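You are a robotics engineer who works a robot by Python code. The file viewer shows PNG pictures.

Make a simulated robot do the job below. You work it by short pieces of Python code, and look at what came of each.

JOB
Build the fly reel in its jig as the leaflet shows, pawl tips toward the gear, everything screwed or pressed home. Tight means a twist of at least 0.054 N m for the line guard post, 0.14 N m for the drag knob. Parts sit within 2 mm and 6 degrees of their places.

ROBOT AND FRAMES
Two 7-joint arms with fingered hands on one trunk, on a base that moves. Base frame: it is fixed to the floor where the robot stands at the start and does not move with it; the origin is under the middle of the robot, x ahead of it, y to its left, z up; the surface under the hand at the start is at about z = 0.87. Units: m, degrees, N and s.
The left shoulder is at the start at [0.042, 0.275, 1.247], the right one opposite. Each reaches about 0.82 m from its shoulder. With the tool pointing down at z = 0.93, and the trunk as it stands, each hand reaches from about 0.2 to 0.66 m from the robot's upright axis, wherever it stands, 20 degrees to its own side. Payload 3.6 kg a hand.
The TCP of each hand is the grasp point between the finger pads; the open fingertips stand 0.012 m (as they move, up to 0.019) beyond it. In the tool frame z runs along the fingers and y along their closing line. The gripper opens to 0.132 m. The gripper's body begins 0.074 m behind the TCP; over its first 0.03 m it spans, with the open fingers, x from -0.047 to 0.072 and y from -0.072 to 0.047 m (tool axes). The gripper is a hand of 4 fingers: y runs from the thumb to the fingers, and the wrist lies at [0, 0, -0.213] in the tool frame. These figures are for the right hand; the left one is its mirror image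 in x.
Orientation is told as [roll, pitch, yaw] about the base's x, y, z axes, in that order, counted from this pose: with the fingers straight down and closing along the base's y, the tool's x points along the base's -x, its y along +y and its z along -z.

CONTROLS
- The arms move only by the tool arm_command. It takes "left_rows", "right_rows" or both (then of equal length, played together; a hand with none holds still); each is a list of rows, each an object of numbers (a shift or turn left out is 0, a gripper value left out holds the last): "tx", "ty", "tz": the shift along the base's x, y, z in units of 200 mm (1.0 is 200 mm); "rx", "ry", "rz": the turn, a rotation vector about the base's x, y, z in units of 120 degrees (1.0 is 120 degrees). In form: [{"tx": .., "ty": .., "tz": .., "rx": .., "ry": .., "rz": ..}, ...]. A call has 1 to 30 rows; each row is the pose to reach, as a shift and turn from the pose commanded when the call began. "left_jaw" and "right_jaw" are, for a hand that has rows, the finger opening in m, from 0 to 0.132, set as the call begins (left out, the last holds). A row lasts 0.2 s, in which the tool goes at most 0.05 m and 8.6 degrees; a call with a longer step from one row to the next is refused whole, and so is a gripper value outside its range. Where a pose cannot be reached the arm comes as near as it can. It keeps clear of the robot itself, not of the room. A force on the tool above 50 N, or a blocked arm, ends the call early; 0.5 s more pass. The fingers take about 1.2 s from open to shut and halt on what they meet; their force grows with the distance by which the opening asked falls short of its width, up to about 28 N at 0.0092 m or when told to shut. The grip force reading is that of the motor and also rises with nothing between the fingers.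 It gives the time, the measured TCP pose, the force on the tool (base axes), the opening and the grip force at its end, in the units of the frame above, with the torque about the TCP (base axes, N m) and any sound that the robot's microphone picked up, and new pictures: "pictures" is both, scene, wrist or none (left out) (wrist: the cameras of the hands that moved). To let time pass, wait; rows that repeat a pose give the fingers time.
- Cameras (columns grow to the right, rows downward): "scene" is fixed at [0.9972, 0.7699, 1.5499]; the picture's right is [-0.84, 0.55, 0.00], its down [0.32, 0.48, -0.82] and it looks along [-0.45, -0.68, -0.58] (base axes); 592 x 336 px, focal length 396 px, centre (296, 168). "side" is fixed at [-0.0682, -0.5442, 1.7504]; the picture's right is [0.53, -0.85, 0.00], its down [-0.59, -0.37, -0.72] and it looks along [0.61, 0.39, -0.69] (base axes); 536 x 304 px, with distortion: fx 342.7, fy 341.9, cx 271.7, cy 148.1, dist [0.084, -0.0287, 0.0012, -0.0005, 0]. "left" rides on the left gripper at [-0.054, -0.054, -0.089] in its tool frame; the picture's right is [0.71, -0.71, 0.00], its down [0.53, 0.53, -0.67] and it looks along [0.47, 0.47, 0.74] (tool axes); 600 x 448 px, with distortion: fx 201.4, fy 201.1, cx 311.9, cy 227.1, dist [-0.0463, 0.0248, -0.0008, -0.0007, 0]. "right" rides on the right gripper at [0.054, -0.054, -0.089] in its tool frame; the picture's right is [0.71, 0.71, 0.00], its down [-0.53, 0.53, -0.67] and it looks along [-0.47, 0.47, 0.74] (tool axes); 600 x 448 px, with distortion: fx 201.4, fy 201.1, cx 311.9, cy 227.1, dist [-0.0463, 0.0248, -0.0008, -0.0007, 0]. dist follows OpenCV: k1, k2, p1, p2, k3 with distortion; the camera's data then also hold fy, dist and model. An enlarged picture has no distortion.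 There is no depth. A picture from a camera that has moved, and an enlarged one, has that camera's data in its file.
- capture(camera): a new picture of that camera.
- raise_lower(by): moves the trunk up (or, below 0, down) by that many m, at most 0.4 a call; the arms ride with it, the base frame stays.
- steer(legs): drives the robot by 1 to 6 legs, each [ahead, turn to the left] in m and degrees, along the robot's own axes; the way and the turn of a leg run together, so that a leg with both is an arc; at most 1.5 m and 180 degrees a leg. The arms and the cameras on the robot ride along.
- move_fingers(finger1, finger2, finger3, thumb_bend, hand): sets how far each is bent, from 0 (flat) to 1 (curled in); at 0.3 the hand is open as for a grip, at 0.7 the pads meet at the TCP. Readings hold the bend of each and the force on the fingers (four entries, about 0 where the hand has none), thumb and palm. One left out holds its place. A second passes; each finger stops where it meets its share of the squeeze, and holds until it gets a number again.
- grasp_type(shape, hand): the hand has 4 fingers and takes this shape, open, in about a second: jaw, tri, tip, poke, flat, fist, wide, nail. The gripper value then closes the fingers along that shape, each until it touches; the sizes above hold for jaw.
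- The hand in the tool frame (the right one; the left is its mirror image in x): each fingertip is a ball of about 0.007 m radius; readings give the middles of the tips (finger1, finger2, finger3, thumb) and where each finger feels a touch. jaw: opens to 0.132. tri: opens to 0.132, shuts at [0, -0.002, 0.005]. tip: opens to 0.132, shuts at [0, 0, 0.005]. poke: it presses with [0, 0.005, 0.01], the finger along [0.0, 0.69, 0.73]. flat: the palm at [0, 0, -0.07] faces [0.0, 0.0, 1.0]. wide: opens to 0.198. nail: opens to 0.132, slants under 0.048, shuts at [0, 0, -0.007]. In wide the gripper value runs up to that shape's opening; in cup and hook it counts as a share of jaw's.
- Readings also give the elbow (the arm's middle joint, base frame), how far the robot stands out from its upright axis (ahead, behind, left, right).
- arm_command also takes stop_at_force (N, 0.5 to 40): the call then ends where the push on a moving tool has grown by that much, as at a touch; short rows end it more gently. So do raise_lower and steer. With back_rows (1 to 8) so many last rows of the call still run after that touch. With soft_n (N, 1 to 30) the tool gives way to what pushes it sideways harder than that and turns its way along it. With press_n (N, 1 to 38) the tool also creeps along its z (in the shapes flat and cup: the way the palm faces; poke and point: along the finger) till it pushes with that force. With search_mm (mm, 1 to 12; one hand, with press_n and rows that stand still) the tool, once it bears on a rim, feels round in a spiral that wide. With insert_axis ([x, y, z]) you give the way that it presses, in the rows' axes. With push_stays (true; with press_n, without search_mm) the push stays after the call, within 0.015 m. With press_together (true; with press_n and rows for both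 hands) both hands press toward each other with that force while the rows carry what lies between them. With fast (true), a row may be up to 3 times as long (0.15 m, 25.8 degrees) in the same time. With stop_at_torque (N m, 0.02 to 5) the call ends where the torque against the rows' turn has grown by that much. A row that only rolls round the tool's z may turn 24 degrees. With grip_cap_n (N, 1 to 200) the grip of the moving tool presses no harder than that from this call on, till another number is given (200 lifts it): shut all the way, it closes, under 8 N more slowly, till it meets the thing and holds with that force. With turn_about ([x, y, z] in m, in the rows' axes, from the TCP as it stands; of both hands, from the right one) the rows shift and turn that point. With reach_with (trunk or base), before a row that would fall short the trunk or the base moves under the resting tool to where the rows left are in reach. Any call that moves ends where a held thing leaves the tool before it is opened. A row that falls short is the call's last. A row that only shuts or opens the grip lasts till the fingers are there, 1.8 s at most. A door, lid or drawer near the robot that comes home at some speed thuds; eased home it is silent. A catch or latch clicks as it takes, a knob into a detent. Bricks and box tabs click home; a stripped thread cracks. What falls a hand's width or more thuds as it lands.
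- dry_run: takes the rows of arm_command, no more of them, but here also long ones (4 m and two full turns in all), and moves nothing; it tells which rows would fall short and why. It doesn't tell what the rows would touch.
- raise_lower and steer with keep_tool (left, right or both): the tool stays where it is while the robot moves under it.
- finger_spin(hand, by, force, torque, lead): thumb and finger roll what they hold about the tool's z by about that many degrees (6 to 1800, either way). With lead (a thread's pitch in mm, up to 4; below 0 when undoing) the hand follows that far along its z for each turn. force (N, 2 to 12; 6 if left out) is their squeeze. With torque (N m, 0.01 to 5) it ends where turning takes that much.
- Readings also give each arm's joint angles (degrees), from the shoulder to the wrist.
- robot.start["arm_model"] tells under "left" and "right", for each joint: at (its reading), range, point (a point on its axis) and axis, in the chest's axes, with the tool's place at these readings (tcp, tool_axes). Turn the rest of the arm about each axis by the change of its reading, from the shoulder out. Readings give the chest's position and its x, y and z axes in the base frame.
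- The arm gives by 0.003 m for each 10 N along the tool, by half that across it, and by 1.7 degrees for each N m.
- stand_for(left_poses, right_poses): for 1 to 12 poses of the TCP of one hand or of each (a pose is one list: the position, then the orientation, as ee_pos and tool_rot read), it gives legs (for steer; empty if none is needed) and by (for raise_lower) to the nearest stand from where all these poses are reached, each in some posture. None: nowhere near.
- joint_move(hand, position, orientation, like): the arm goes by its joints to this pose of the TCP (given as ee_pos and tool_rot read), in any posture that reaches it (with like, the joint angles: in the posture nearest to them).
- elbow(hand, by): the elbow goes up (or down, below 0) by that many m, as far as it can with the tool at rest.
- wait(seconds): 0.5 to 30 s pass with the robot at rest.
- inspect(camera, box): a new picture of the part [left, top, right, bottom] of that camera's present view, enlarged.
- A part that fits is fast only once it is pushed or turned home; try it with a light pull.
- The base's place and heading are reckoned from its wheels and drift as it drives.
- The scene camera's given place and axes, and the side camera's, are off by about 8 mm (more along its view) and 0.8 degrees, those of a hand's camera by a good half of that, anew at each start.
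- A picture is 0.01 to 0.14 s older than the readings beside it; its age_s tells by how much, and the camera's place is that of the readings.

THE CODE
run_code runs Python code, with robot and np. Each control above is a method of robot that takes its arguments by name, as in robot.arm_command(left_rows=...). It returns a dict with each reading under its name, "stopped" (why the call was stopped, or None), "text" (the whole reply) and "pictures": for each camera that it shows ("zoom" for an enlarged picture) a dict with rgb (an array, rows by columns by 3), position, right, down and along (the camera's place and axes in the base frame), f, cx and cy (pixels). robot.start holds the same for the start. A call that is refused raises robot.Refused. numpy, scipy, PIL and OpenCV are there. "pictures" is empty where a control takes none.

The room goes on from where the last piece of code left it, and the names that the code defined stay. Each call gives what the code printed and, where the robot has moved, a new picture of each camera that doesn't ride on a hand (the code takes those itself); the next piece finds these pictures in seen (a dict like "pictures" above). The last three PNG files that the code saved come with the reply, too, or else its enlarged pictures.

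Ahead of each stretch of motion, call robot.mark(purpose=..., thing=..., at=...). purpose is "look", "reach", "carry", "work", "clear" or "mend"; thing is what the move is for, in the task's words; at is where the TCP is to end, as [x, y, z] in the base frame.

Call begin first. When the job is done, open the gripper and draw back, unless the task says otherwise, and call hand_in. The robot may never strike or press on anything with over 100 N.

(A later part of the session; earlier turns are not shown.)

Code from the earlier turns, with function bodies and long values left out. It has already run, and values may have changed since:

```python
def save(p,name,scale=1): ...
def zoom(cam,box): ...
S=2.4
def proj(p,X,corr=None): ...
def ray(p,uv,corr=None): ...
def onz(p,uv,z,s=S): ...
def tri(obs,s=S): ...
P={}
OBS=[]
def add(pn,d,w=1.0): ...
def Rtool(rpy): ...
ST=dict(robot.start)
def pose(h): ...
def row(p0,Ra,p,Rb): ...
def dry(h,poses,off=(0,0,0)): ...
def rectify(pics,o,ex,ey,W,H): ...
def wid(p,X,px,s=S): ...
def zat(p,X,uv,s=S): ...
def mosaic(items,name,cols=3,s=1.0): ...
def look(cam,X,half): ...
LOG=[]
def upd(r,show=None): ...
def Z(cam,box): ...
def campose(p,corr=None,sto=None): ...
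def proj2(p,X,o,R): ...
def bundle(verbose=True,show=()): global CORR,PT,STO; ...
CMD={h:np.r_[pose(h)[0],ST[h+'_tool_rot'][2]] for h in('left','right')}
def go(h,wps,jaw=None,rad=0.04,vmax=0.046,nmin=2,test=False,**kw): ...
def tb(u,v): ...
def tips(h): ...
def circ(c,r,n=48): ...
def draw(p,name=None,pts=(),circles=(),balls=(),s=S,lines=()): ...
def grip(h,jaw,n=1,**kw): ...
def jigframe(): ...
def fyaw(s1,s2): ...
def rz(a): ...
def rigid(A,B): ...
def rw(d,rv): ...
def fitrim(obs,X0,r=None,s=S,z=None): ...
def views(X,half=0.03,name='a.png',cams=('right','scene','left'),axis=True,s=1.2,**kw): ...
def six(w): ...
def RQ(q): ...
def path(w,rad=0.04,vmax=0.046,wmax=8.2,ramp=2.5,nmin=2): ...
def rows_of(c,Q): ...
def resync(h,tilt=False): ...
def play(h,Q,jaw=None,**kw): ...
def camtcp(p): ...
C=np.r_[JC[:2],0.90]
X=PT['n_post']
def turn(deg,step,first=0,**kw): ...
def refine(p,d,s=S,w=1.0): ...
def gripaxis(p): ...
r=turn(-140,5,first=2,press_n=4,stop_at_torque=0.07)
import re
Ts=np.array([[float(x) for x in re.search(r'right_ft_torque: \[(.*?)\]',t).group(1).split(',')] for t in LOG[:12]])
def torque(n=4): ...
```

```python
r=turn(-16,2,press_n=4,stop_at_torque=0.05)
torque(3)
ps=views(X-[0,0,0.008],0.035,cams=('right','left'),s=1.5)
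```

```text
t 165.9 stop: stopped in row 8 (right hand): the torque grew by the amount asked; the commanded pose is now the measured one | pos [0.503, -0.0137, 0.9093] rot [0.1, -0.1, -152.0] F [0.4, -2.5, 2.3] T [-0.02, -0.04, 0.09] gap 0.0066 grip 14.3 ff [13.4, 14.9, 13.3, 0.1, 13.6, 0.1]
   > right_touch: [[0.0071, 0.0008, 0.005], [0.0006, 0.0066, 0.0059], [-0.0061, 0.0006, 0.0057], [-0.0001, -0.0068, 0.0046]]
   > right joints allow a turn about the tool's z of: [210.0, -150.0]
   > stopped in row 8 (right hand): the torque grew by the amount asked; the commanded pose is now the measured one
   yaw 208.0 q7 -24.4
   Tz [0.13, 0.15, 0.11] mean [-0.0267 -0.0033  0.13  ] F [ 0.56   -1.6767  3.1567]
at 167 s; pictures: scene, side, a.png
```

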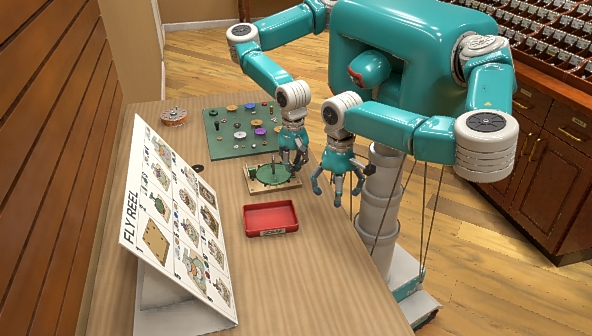

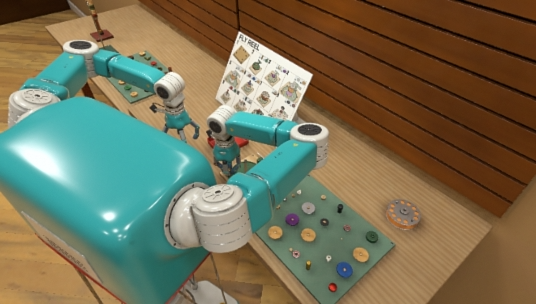

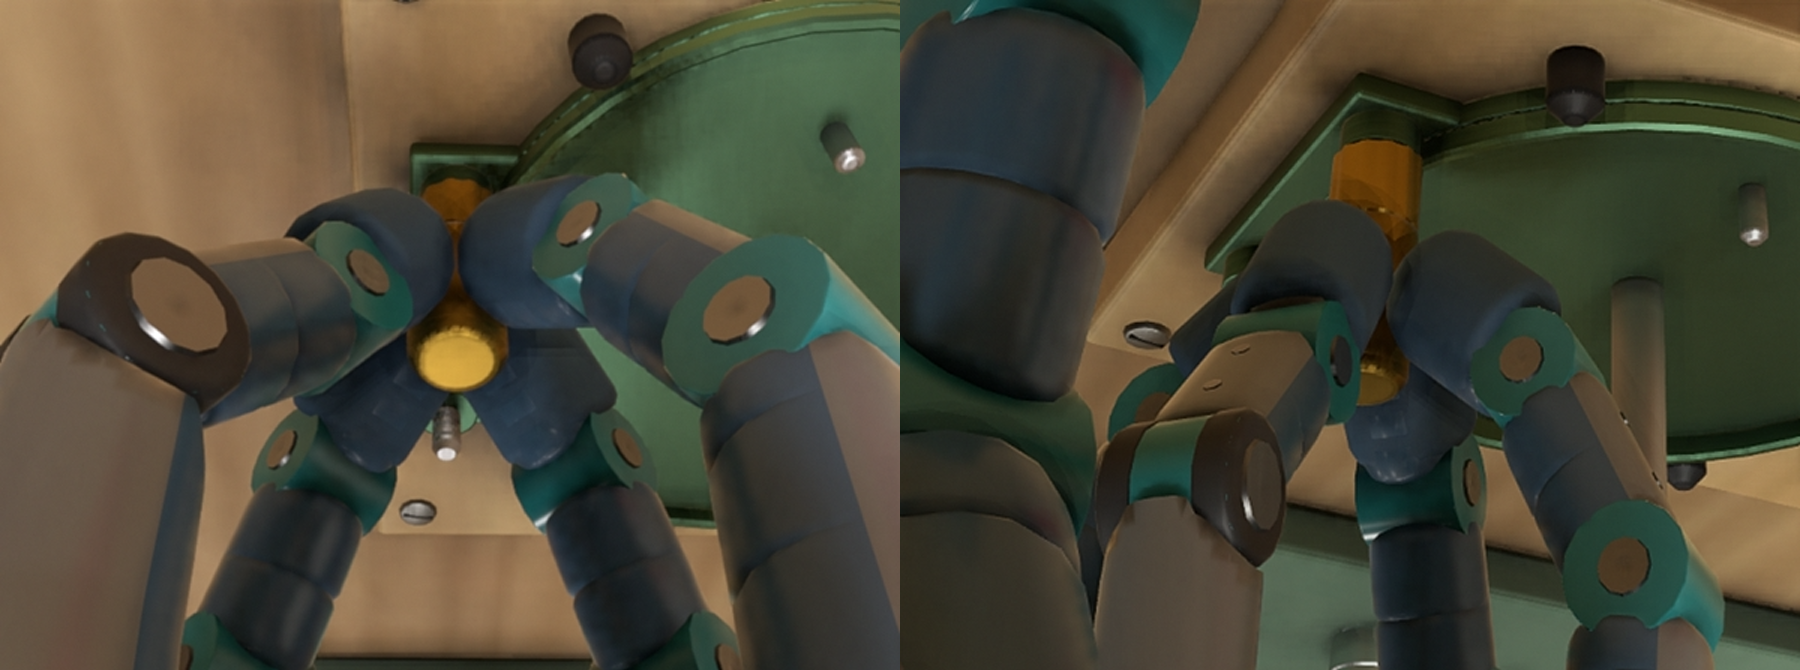

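```python
robot.mark(purpose='clear',thing='line guard post',at=[0.503,-0.0137,0.95])
grip('right',0.028,grip_cap_n=200)
resync('right'); c=CMD['right'].copy(); X=PT['post1']
robot.mark(purpose='reach',thing='second line guard post',at=[float(X[0]),float(X[1]),0.90])
W=[[c[0],c[1],0.958,c[3]],[X[0],X[1],0.958,208],[X[0],X[1],0.926,208]]
go('right',W,rad=0.025,test=True)
go('right',W,rad=0.025)
P['r18']=look('right',X,0.11); draw(P['r18'],'a.png',pts=[PT[k] for k in('post1','bear1','cap','blue','pawl1','mD','cork3','cork2')],balls=tips('right'))
P['sc18']=look('scene',X,0.04); draw(P['sc18'],'b.png',pts=[X],balls=tips('right'))
P['l18']=look('left',C,0.065); draw(P['l18'],'c.png');
```

```text
t 168.6 stop: None | pos [0.5029, -0.012, 0.9097] rot [0.1, -0.1, -152.3] F [-0.2, -0.3, -0.2] T [0.02, -0.03, -0.02] gap 0.0263 grip 0.1 ff [0.0, 0.0, 0.0, 0.0, 0.1, 0.1]
   > left_mean force: [0.22, -0.14, -0.16]
   > right_mean force: [0.51, -0.88, 1.76]
   > right joints allow a turn about the tool's z of: [210.0, -150.0]
   tips mm [[20.1, 0.7, 4.8], [-0.1, 21.3, 4.9], [-20.4, 0.3, 6.2], [0.5, -19.2, 4.8]]
13 right hand would fall short: row 8, 9, 10, 11, 12, 13 (row 8: joint 4, 6 at its end (1 is at the shoulder); short by 0.011 m and 0.0 degrees; another posture of the arm reaches the last pose; with reach_with the robot looks for a place from which the rows are in reach)
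right fingertips at the last p
t 171.4 stop: None | pos [0.4098, -0.253, 0.9579] rot [0.2, -0.2, -151.9] F [-0.2, 0.2, 0.5] T [-0.01, 0.01, -0.02] gap 0.0263 grip 0.0 ff [0.1, 0.1, 0.0, 0.0, 0.0, 0.0]
   > right hand out of reach, approached as far as the arm can: row 8 (row 8: joint 4, 6 at its end (1 is at the shoulder); short by 0.013 m and 0.0 degrees)
   > right joints allow a turn about the tool's z of: [210.0, -130.0]
   meas-cmd mm [ 51.2 135.2  31.9] q [29.3, 52.1, -32.4, 143.6, -109.7, 114.9, -41.4]
at 171 s; pictures: scene, side, a.png, b.png, c.png
```

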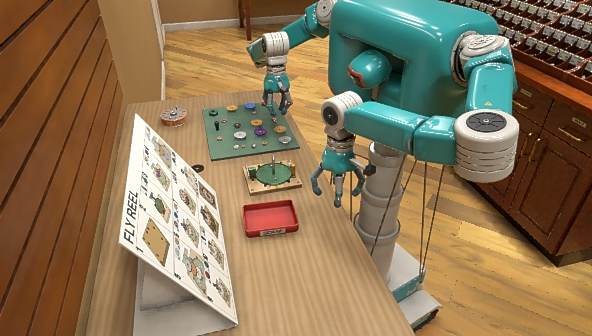

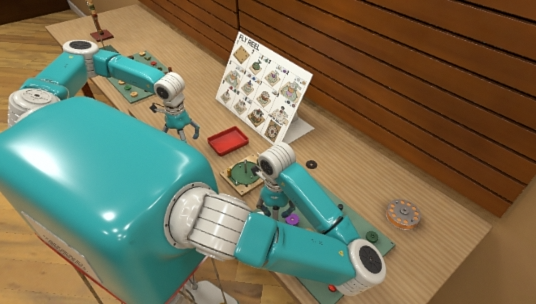

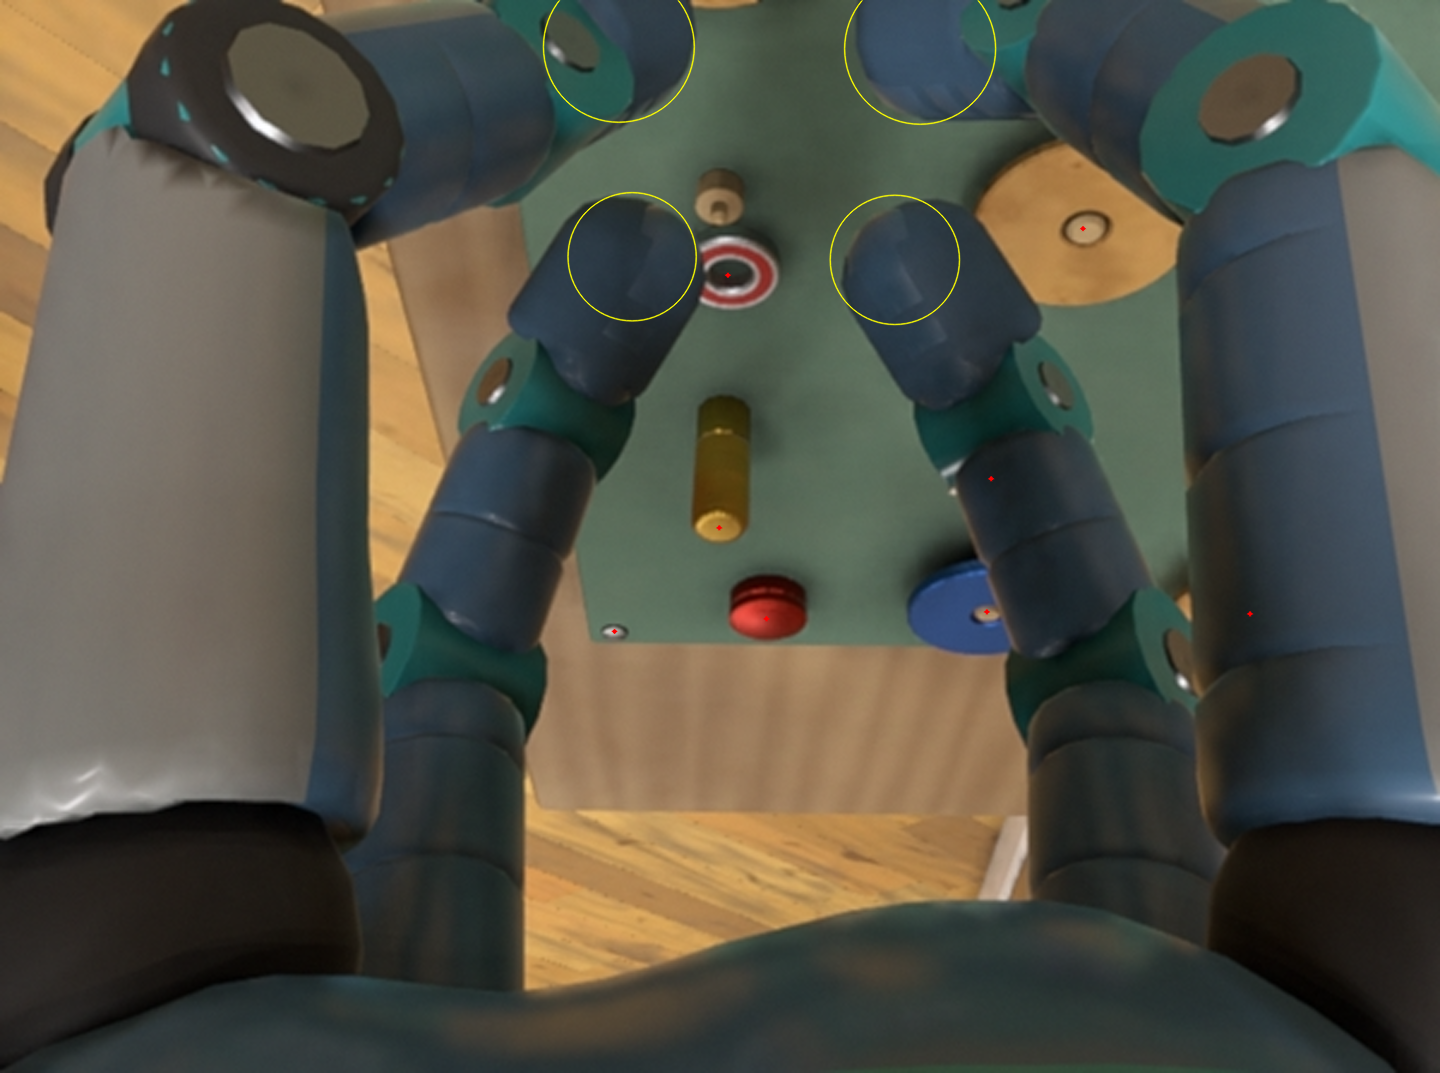

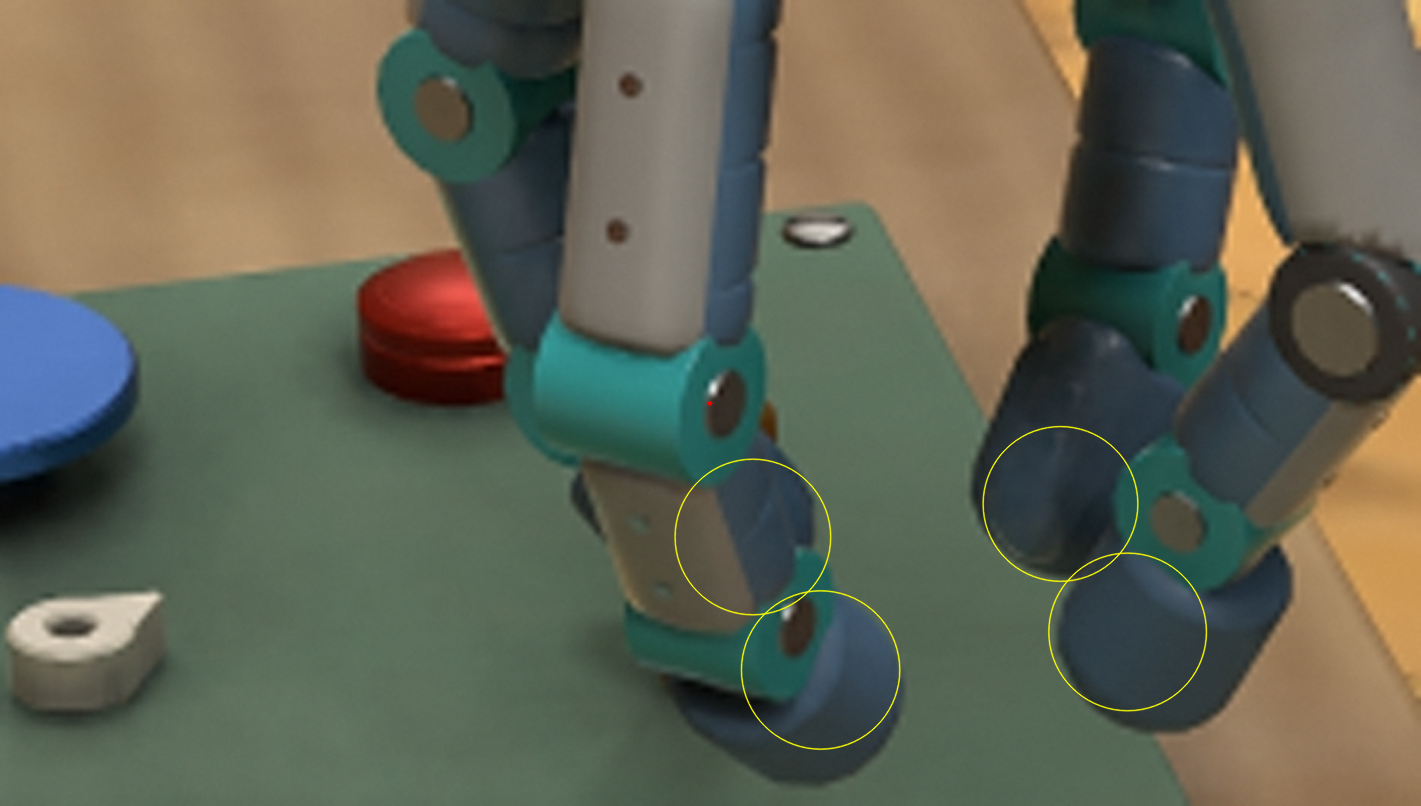

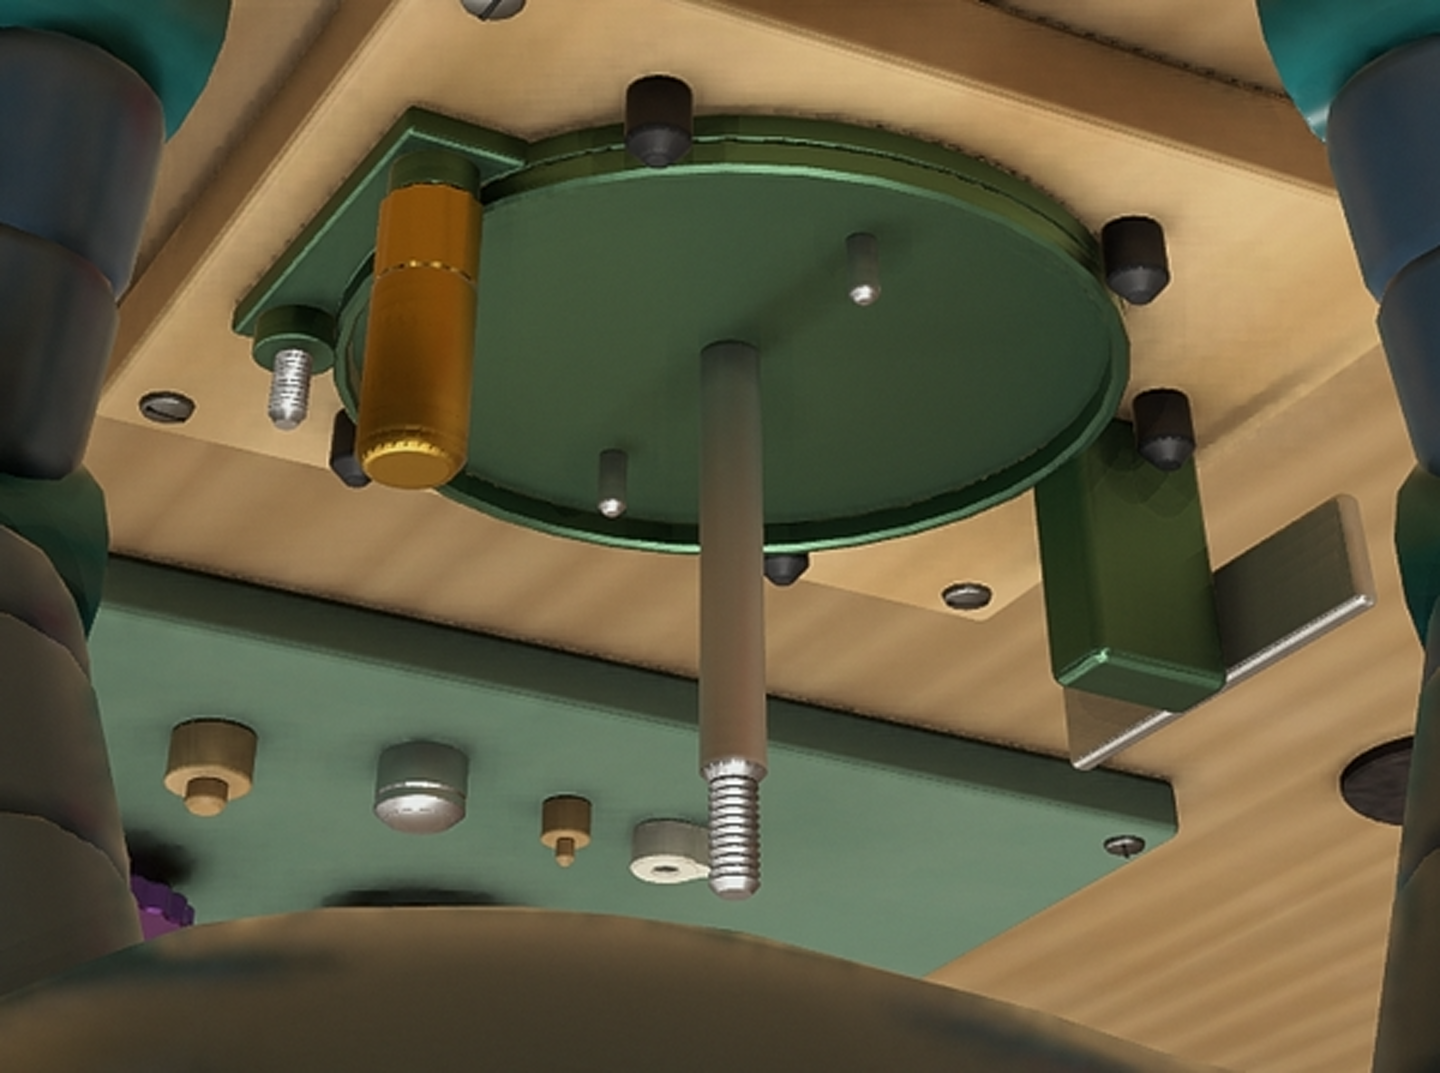

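```python
robot.mark(purpose='reach',thing='second line guard post',at=[float(X[0]),float(X[1]),0.90])
r=upd(robot.raise_lower(by=0.09,keep_tool='both'),'right'); print(ST['left_ee_pos'],ST['chest position'],ST['right_joint angles'])
CMD['right']=six([0,0,0,208]); resync('right')
def go(h,wps,jaw=None,rad=0.04,vmax=0.046,nmin=2,test=False,**kw):
    Q=path([CMD[h]]+list(wps),rad,vmax,nmin=nmin)
    idx=np.unique(np.linspace(0,len(Q)-1,min(30,len(Q))).round().astype(int))
    d=robot.dry_run(**{h+'_rows':rows_of(CMD[h],Q[idx])})['text']
    if test: print(len(Q),d.split('\n')[0]); return
    if 'every row is in reach' not in d: raise RuntimeError(d)
    return play(h,Q,jaw,**kw)
W=[[X[0],X[1],0.958,208],[X[0],X[1],0.926,208]]
go('right',W+[[X[0],X[1],0.90,208],[X[0],X[1],0.955,208],[0.49,-0.054,0.955,298],[0.49,-0.054,0.91,298]],rad=0.025,test=True)
for k in('bear1','cork1','steel1','cap','knob'):
    Y=PT[k]; go('right',[[Y[0],Y[1],0.95,208],[Y[0],Y[1],0.88,208],[Y[0],Y[1],0.93,208],[0.545,-0.05,0.97,208]],test=True)
```

```text
t 173.4 stop: None | pos [0.4098, -0.2539, 0.9579] rot [0.2, -0.3, -151.9] F [-0.5, 0.3, 0.0] T [-0.01, 0.01, 0.0] gap 0.0263 grip 0.0 ff [0.0, 0.0, 0.0, 0.0, 0.0, 0.0]
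[0.5032, 0.1836, 0.9511] [0.1434, -0.0003, 1.3058] [20.2, 51.3, -42.2, 136.3, -127.0, 104.1, -50.3]
20 every row is in reach
14 every row is in reach
11 every row is in reach
10 every row is in reach
20 every row is in reach
21 every row is in reach
at 173 s; pictures: scene, side
```

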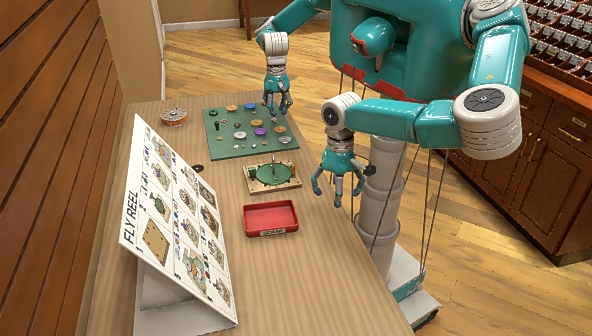

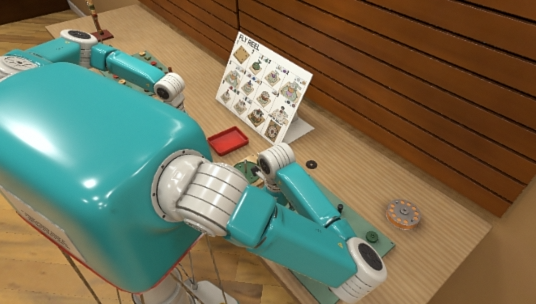

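```python
def synctilt(h='right'):
    z=pose(h)[1][:,2]; CMD[h][4:]=np.degrees(np.cross([0,0,-1],z))[:2]
synctilt(); print(CMD['right'])
go('right',W,rad=0.025)
P['r18']=look('right',X,0.11); draw(P['r18'],'a.png',pts=[PT[k] for k in('post1','bear1','cap','blue','pawl1','mD','cork3','cork2')],balls=tips('right'))
P['sc18']=look('scene',X,0.04); draw(P['sc18'],'b.png',pts=[X],balls=tips('right'));
```

```text
[  0.4098  -0.2539   0.9579 208.1     -0.3177   0.1704]
t 175.1 stop: None | pos [0.3584, -0.3879, 0.927] rot [-0.1, 0.1, -152.2] F [0.3, -0.3, 0.1] T [0.01, 0.01, 0.01] gap 0.0263 grip 0.1 ff [0.0, 0.1, 0.0, 0.1, 0.0, 0.0]
   > right joints allow a turn about the tool's z of: [280.0, -110.0]
   meas-cmd mm [-0.2  0.3  1. ] q [-4.2, 80.0, -32.4, 136.0, -124.4, 73.3, -65.5]
at 175 s; pictures: scene, side, a.png, b.png
```

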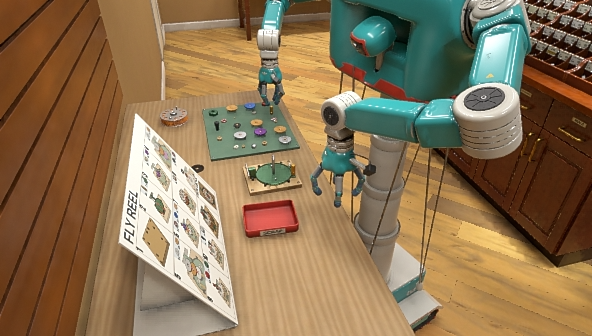

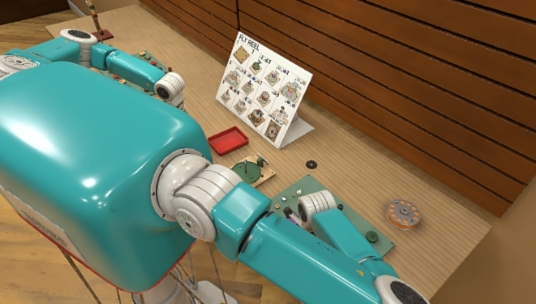

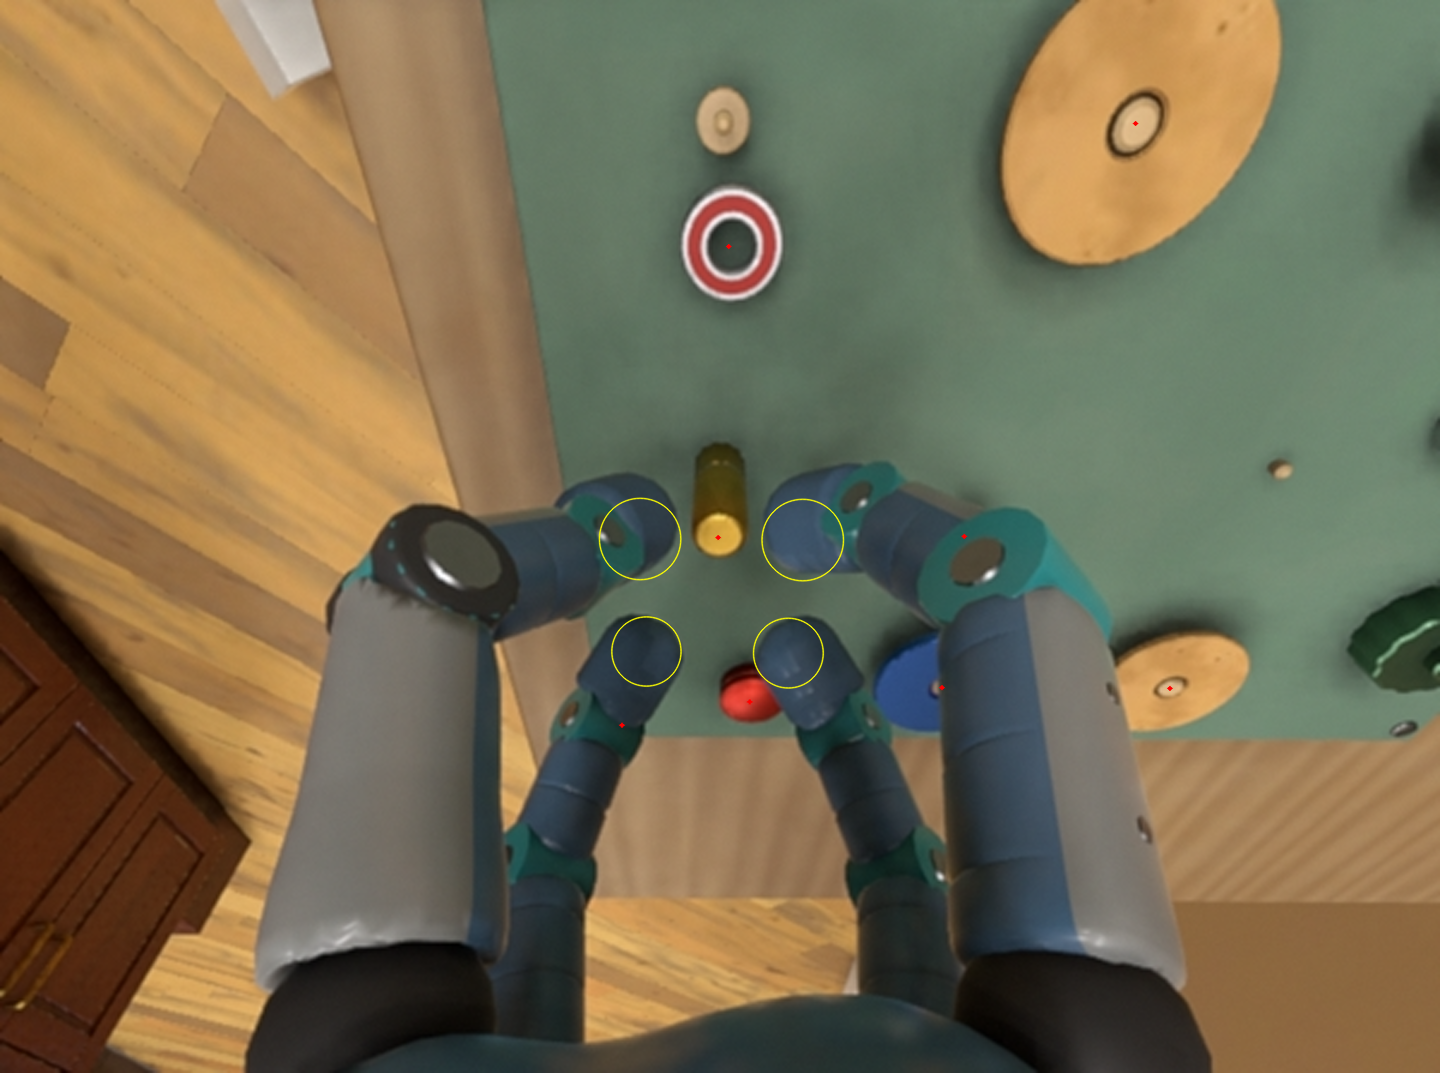

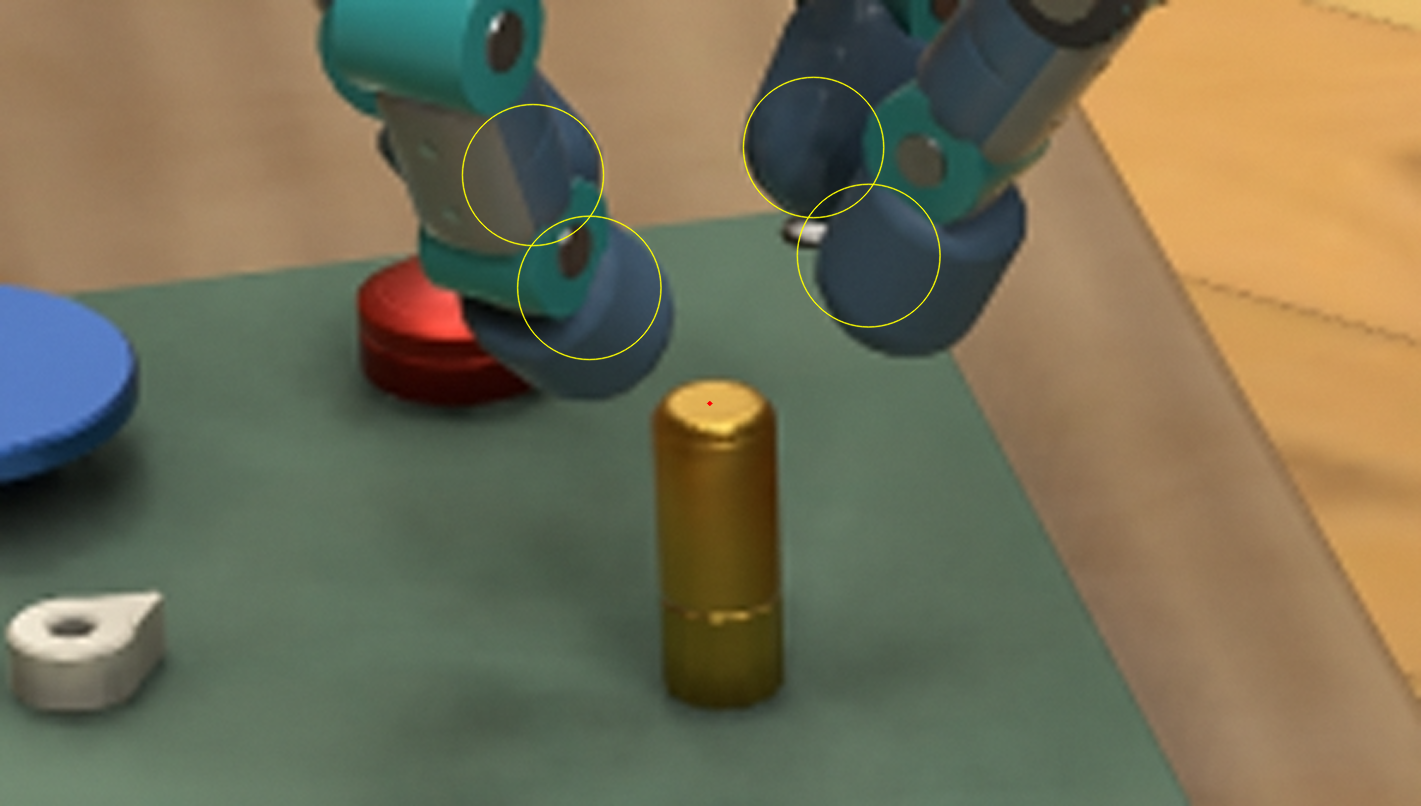

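```python
add('r18',dict(post1=(718,535),bear1=(732,243),cork2=(1136,123),cork3=(1170,688),mC=(1403,728)))
add('sc18',dict(post1=(715,405),pawl1=(72,626)),0.4)
add('l18',dict(J1=(167,406),J4=(967,595),mB=(1124,846),n_s2=(287,422),n_pw1=(863,297),n_pw2=(611,510),n_sp=(735,892)),0.3)
OBS[:]=[o for o in OBS if o[0]!='l18']
bundle(show=['post1','bear1'])
tc=gripaxis(P['r18']); print(tc,CMD['right'],pose('right')[0])
X=PT['post1']; d=X[:2]-tc[:2]; print(d)
c=CMD['right'].copy(); CMD['right'][:3]=tc*[1,1,0.5]+[0,0,c[2]*0.5]
r=go('right',[[X[0],X[1],0.915,208],[X[0],X[1],0.8995,208]],vmax=0.012,stop_at_force=4)
assert not r['stopped']
grip('right',0.0,grip_cap_n=14)
ps=views(X-[0,0,0.01],0.03,cams=('right','scene'),s=1.5)
```

```text
rms 0.58
  outlier l5 p3 3.8
scene [-0.72  0.37 15.44] [ 0.28 -0.31 -0.31] sd [0.9 1.7 1.5]
side [-4.19  2.93 -6.7 ] [ 0.02  0.12 -0.07] sd [1.4 2.2 1.7]
left [-2.39 -1.82 -0.23] [ 0.43 -0.28 -0.07] sd [0.3 1.3 1.5]
right [-0.44 -1.98 -3.01] [ 0.25 -0.51 -0.04] sd [0.3 1.3 1.5]
('left', 138.0) [0.76 0.3  0.19] [-0.01 -0.01  0.07]
('right', 144.0) [-0.86  0.17  0.48] [-0.02  0.   -0.02]
('left', 144.0) [0.75 0.12 0.17] [-0.   -0.01  0.07]
('right', 175.1) [-0.19 -0.07  0.25] [-0.01  0.01  0.01]
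post1 [ 0.3585 -0.388   0.9012] [0.3 0.4 2. ]
bear1 [ 0.3751 -0.3421  0.8749] [0.3 0.3 2. ]
[ 0.3592 -0.3878  0.9265] [  0.3586  -0.3882   0.926  208.       0.       0.    ] [ 0.3584 -0.3879  0.927 ]
[-0.0007 -0.0002]
t 176.7 stop: None | pos [0.3574, -0.3874, 0.8983] rot [-0.1, 0.0, -152.2] F [0.2, 0.7, -0.4] T [-0.02, -0.01, 0.0] gap 0.0263 grip 0.0 ff [0.0, 0.0, 0.0, 0.0, 0.0, 0.1]
   > right joints allow a turn about the tool's z of: [290.0, -120.0]
   meas-cmd mm [-1.1  0.6 -1.2] q [-4.4, 76.4, -35.3, 132.4, -128.4, 72.2, -66.8]
t 178.2 stop: None | pos [0.3574, -0.3877, 0.8984] rot [0.0, 0.0, -152.2] F [0.0, 0.3, -0.4] T [-0.03, 0.02, -0.03] gap 0.008 grip 14.2 ff [12.8, 13.4, 12.8, 0.0, 12.1, 0.0]
   > left_mean force: [0.22, 0.03, 0.28]
   > right_mean force: [-0.17, 0.24, 0.16]
   > right_touch: [[0.0066, 0.0019, 0.0042], [-0.0002, 0.0078, 0.0048], [-0.0042, 0.0014, 0.0046], [0.0016, -0.004, 0.0041]]
   > right joints allow a turn about the tool's z of: [290.0, -120.0]
   tips mm [[11.3, -0.7, 4.5], [0.2, 12.6, 5.4], [-8.6, 0.0, 5.3], [-0.2, -8.2, 4.4]]
at 178 s; pictures: scene, side, a.png
```

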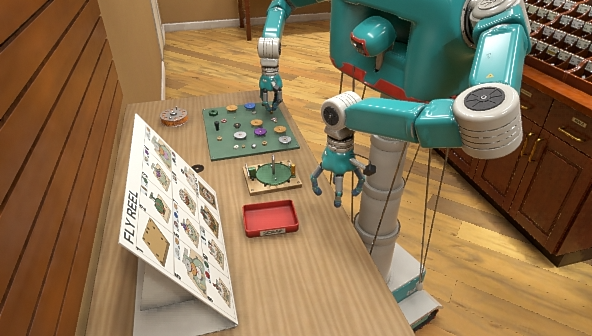

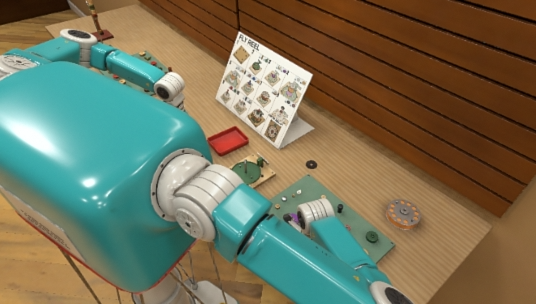

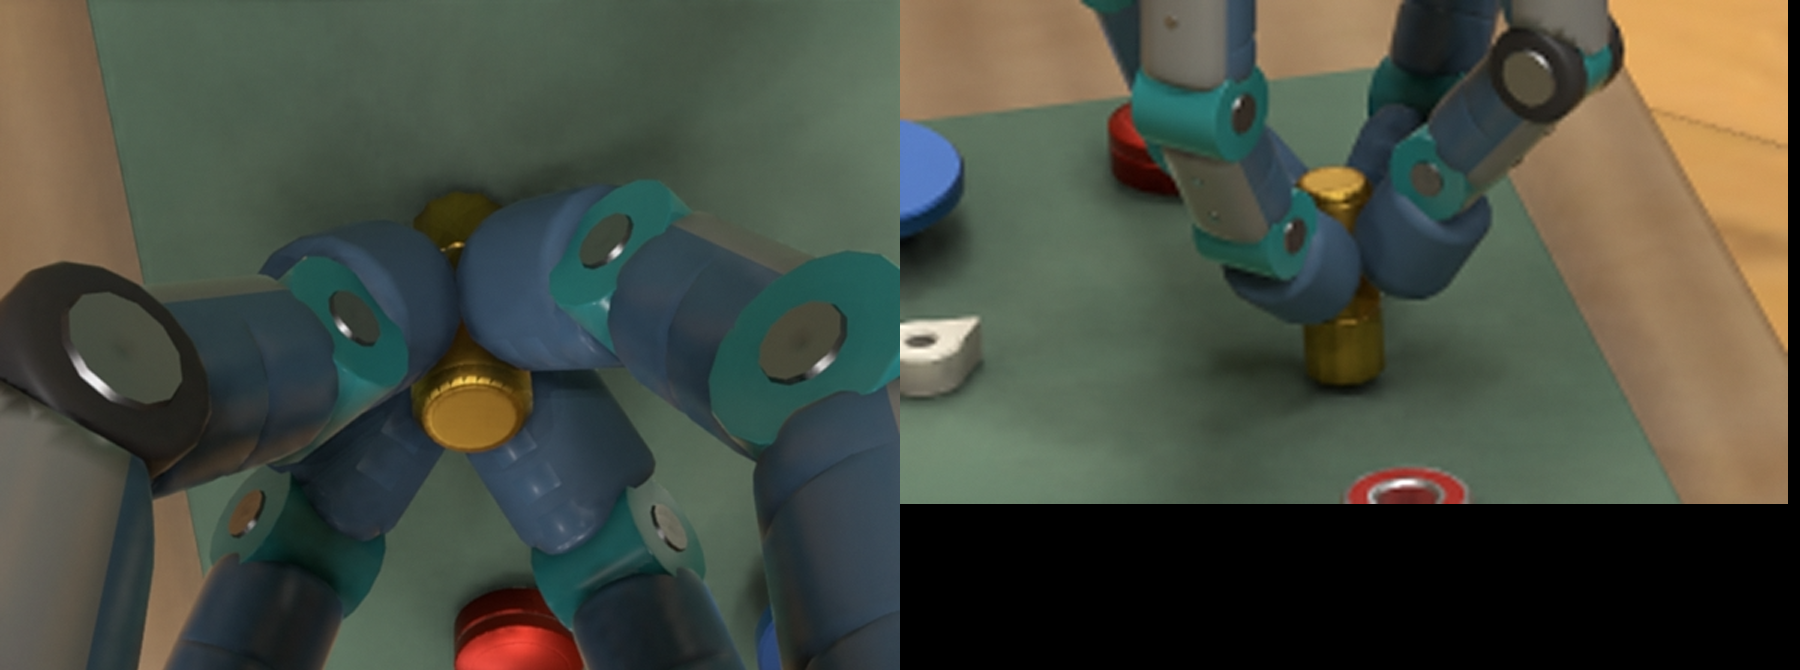

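```python
c=CMD['right'].copy(); T=PT['n_s2']; o=(Rtool([0,0,298])@np.array([0.0012,0.0018,0]))[:2]
robot.mark(purpose='carry',thing='second line guard post',at=[float(T[0]),float(T[1]),0.914])
go('right',[[c[0],c[1],0.912,208],[c[0]+0.005,c[1]+0.01,0.952,212],[T[0]-o[0],T[1]-o[1],0.952,298],[T[0]-o[0],T[1]-o[1],0.925,298]],rad=0.02)
P['r19']=look('right',T+[0,0,0.0],0.075); save(P['r19'],'a.png',S)
P['l19']=look('left',T+[0.01,0,0.012],0.04); save(P['l19'],'b.png',S)
P['sc19']=look('scene',T+[0,0,0.012],0.03); save(P['sc19'],'c.png',S)
```

```text
t 181.7 stop: None | pos [0.4878, -0.0554, 0.9227] rot [-0.1, 0.1, -62.3] F [0.2, 0.4, 0.3] T [0.02, -0.02, 0.02] gap 0.0069 grip 14.2 ff [12.8, 13.8, 12.1, 0.0, 11.3, 0.0]
   > right_touch: [[0.0073, 0.0006, 0.0053], [0.0013, 0.0081, 0.0047], [-0.0049, 0.0009, 0.0048], [0.0008, -0.0044, 0.0051]]
   > right joints allow a turn about the tool's z of: [320.0, -60.0]
   meas-cmd mm [-0.8  0.5 -2.3] q [50.6, 22.2, -68.3, 101.8, -125.2, 93.9, -125.5]
at 182 s; pictures: scene, side, a.png, b.png, c.png
```

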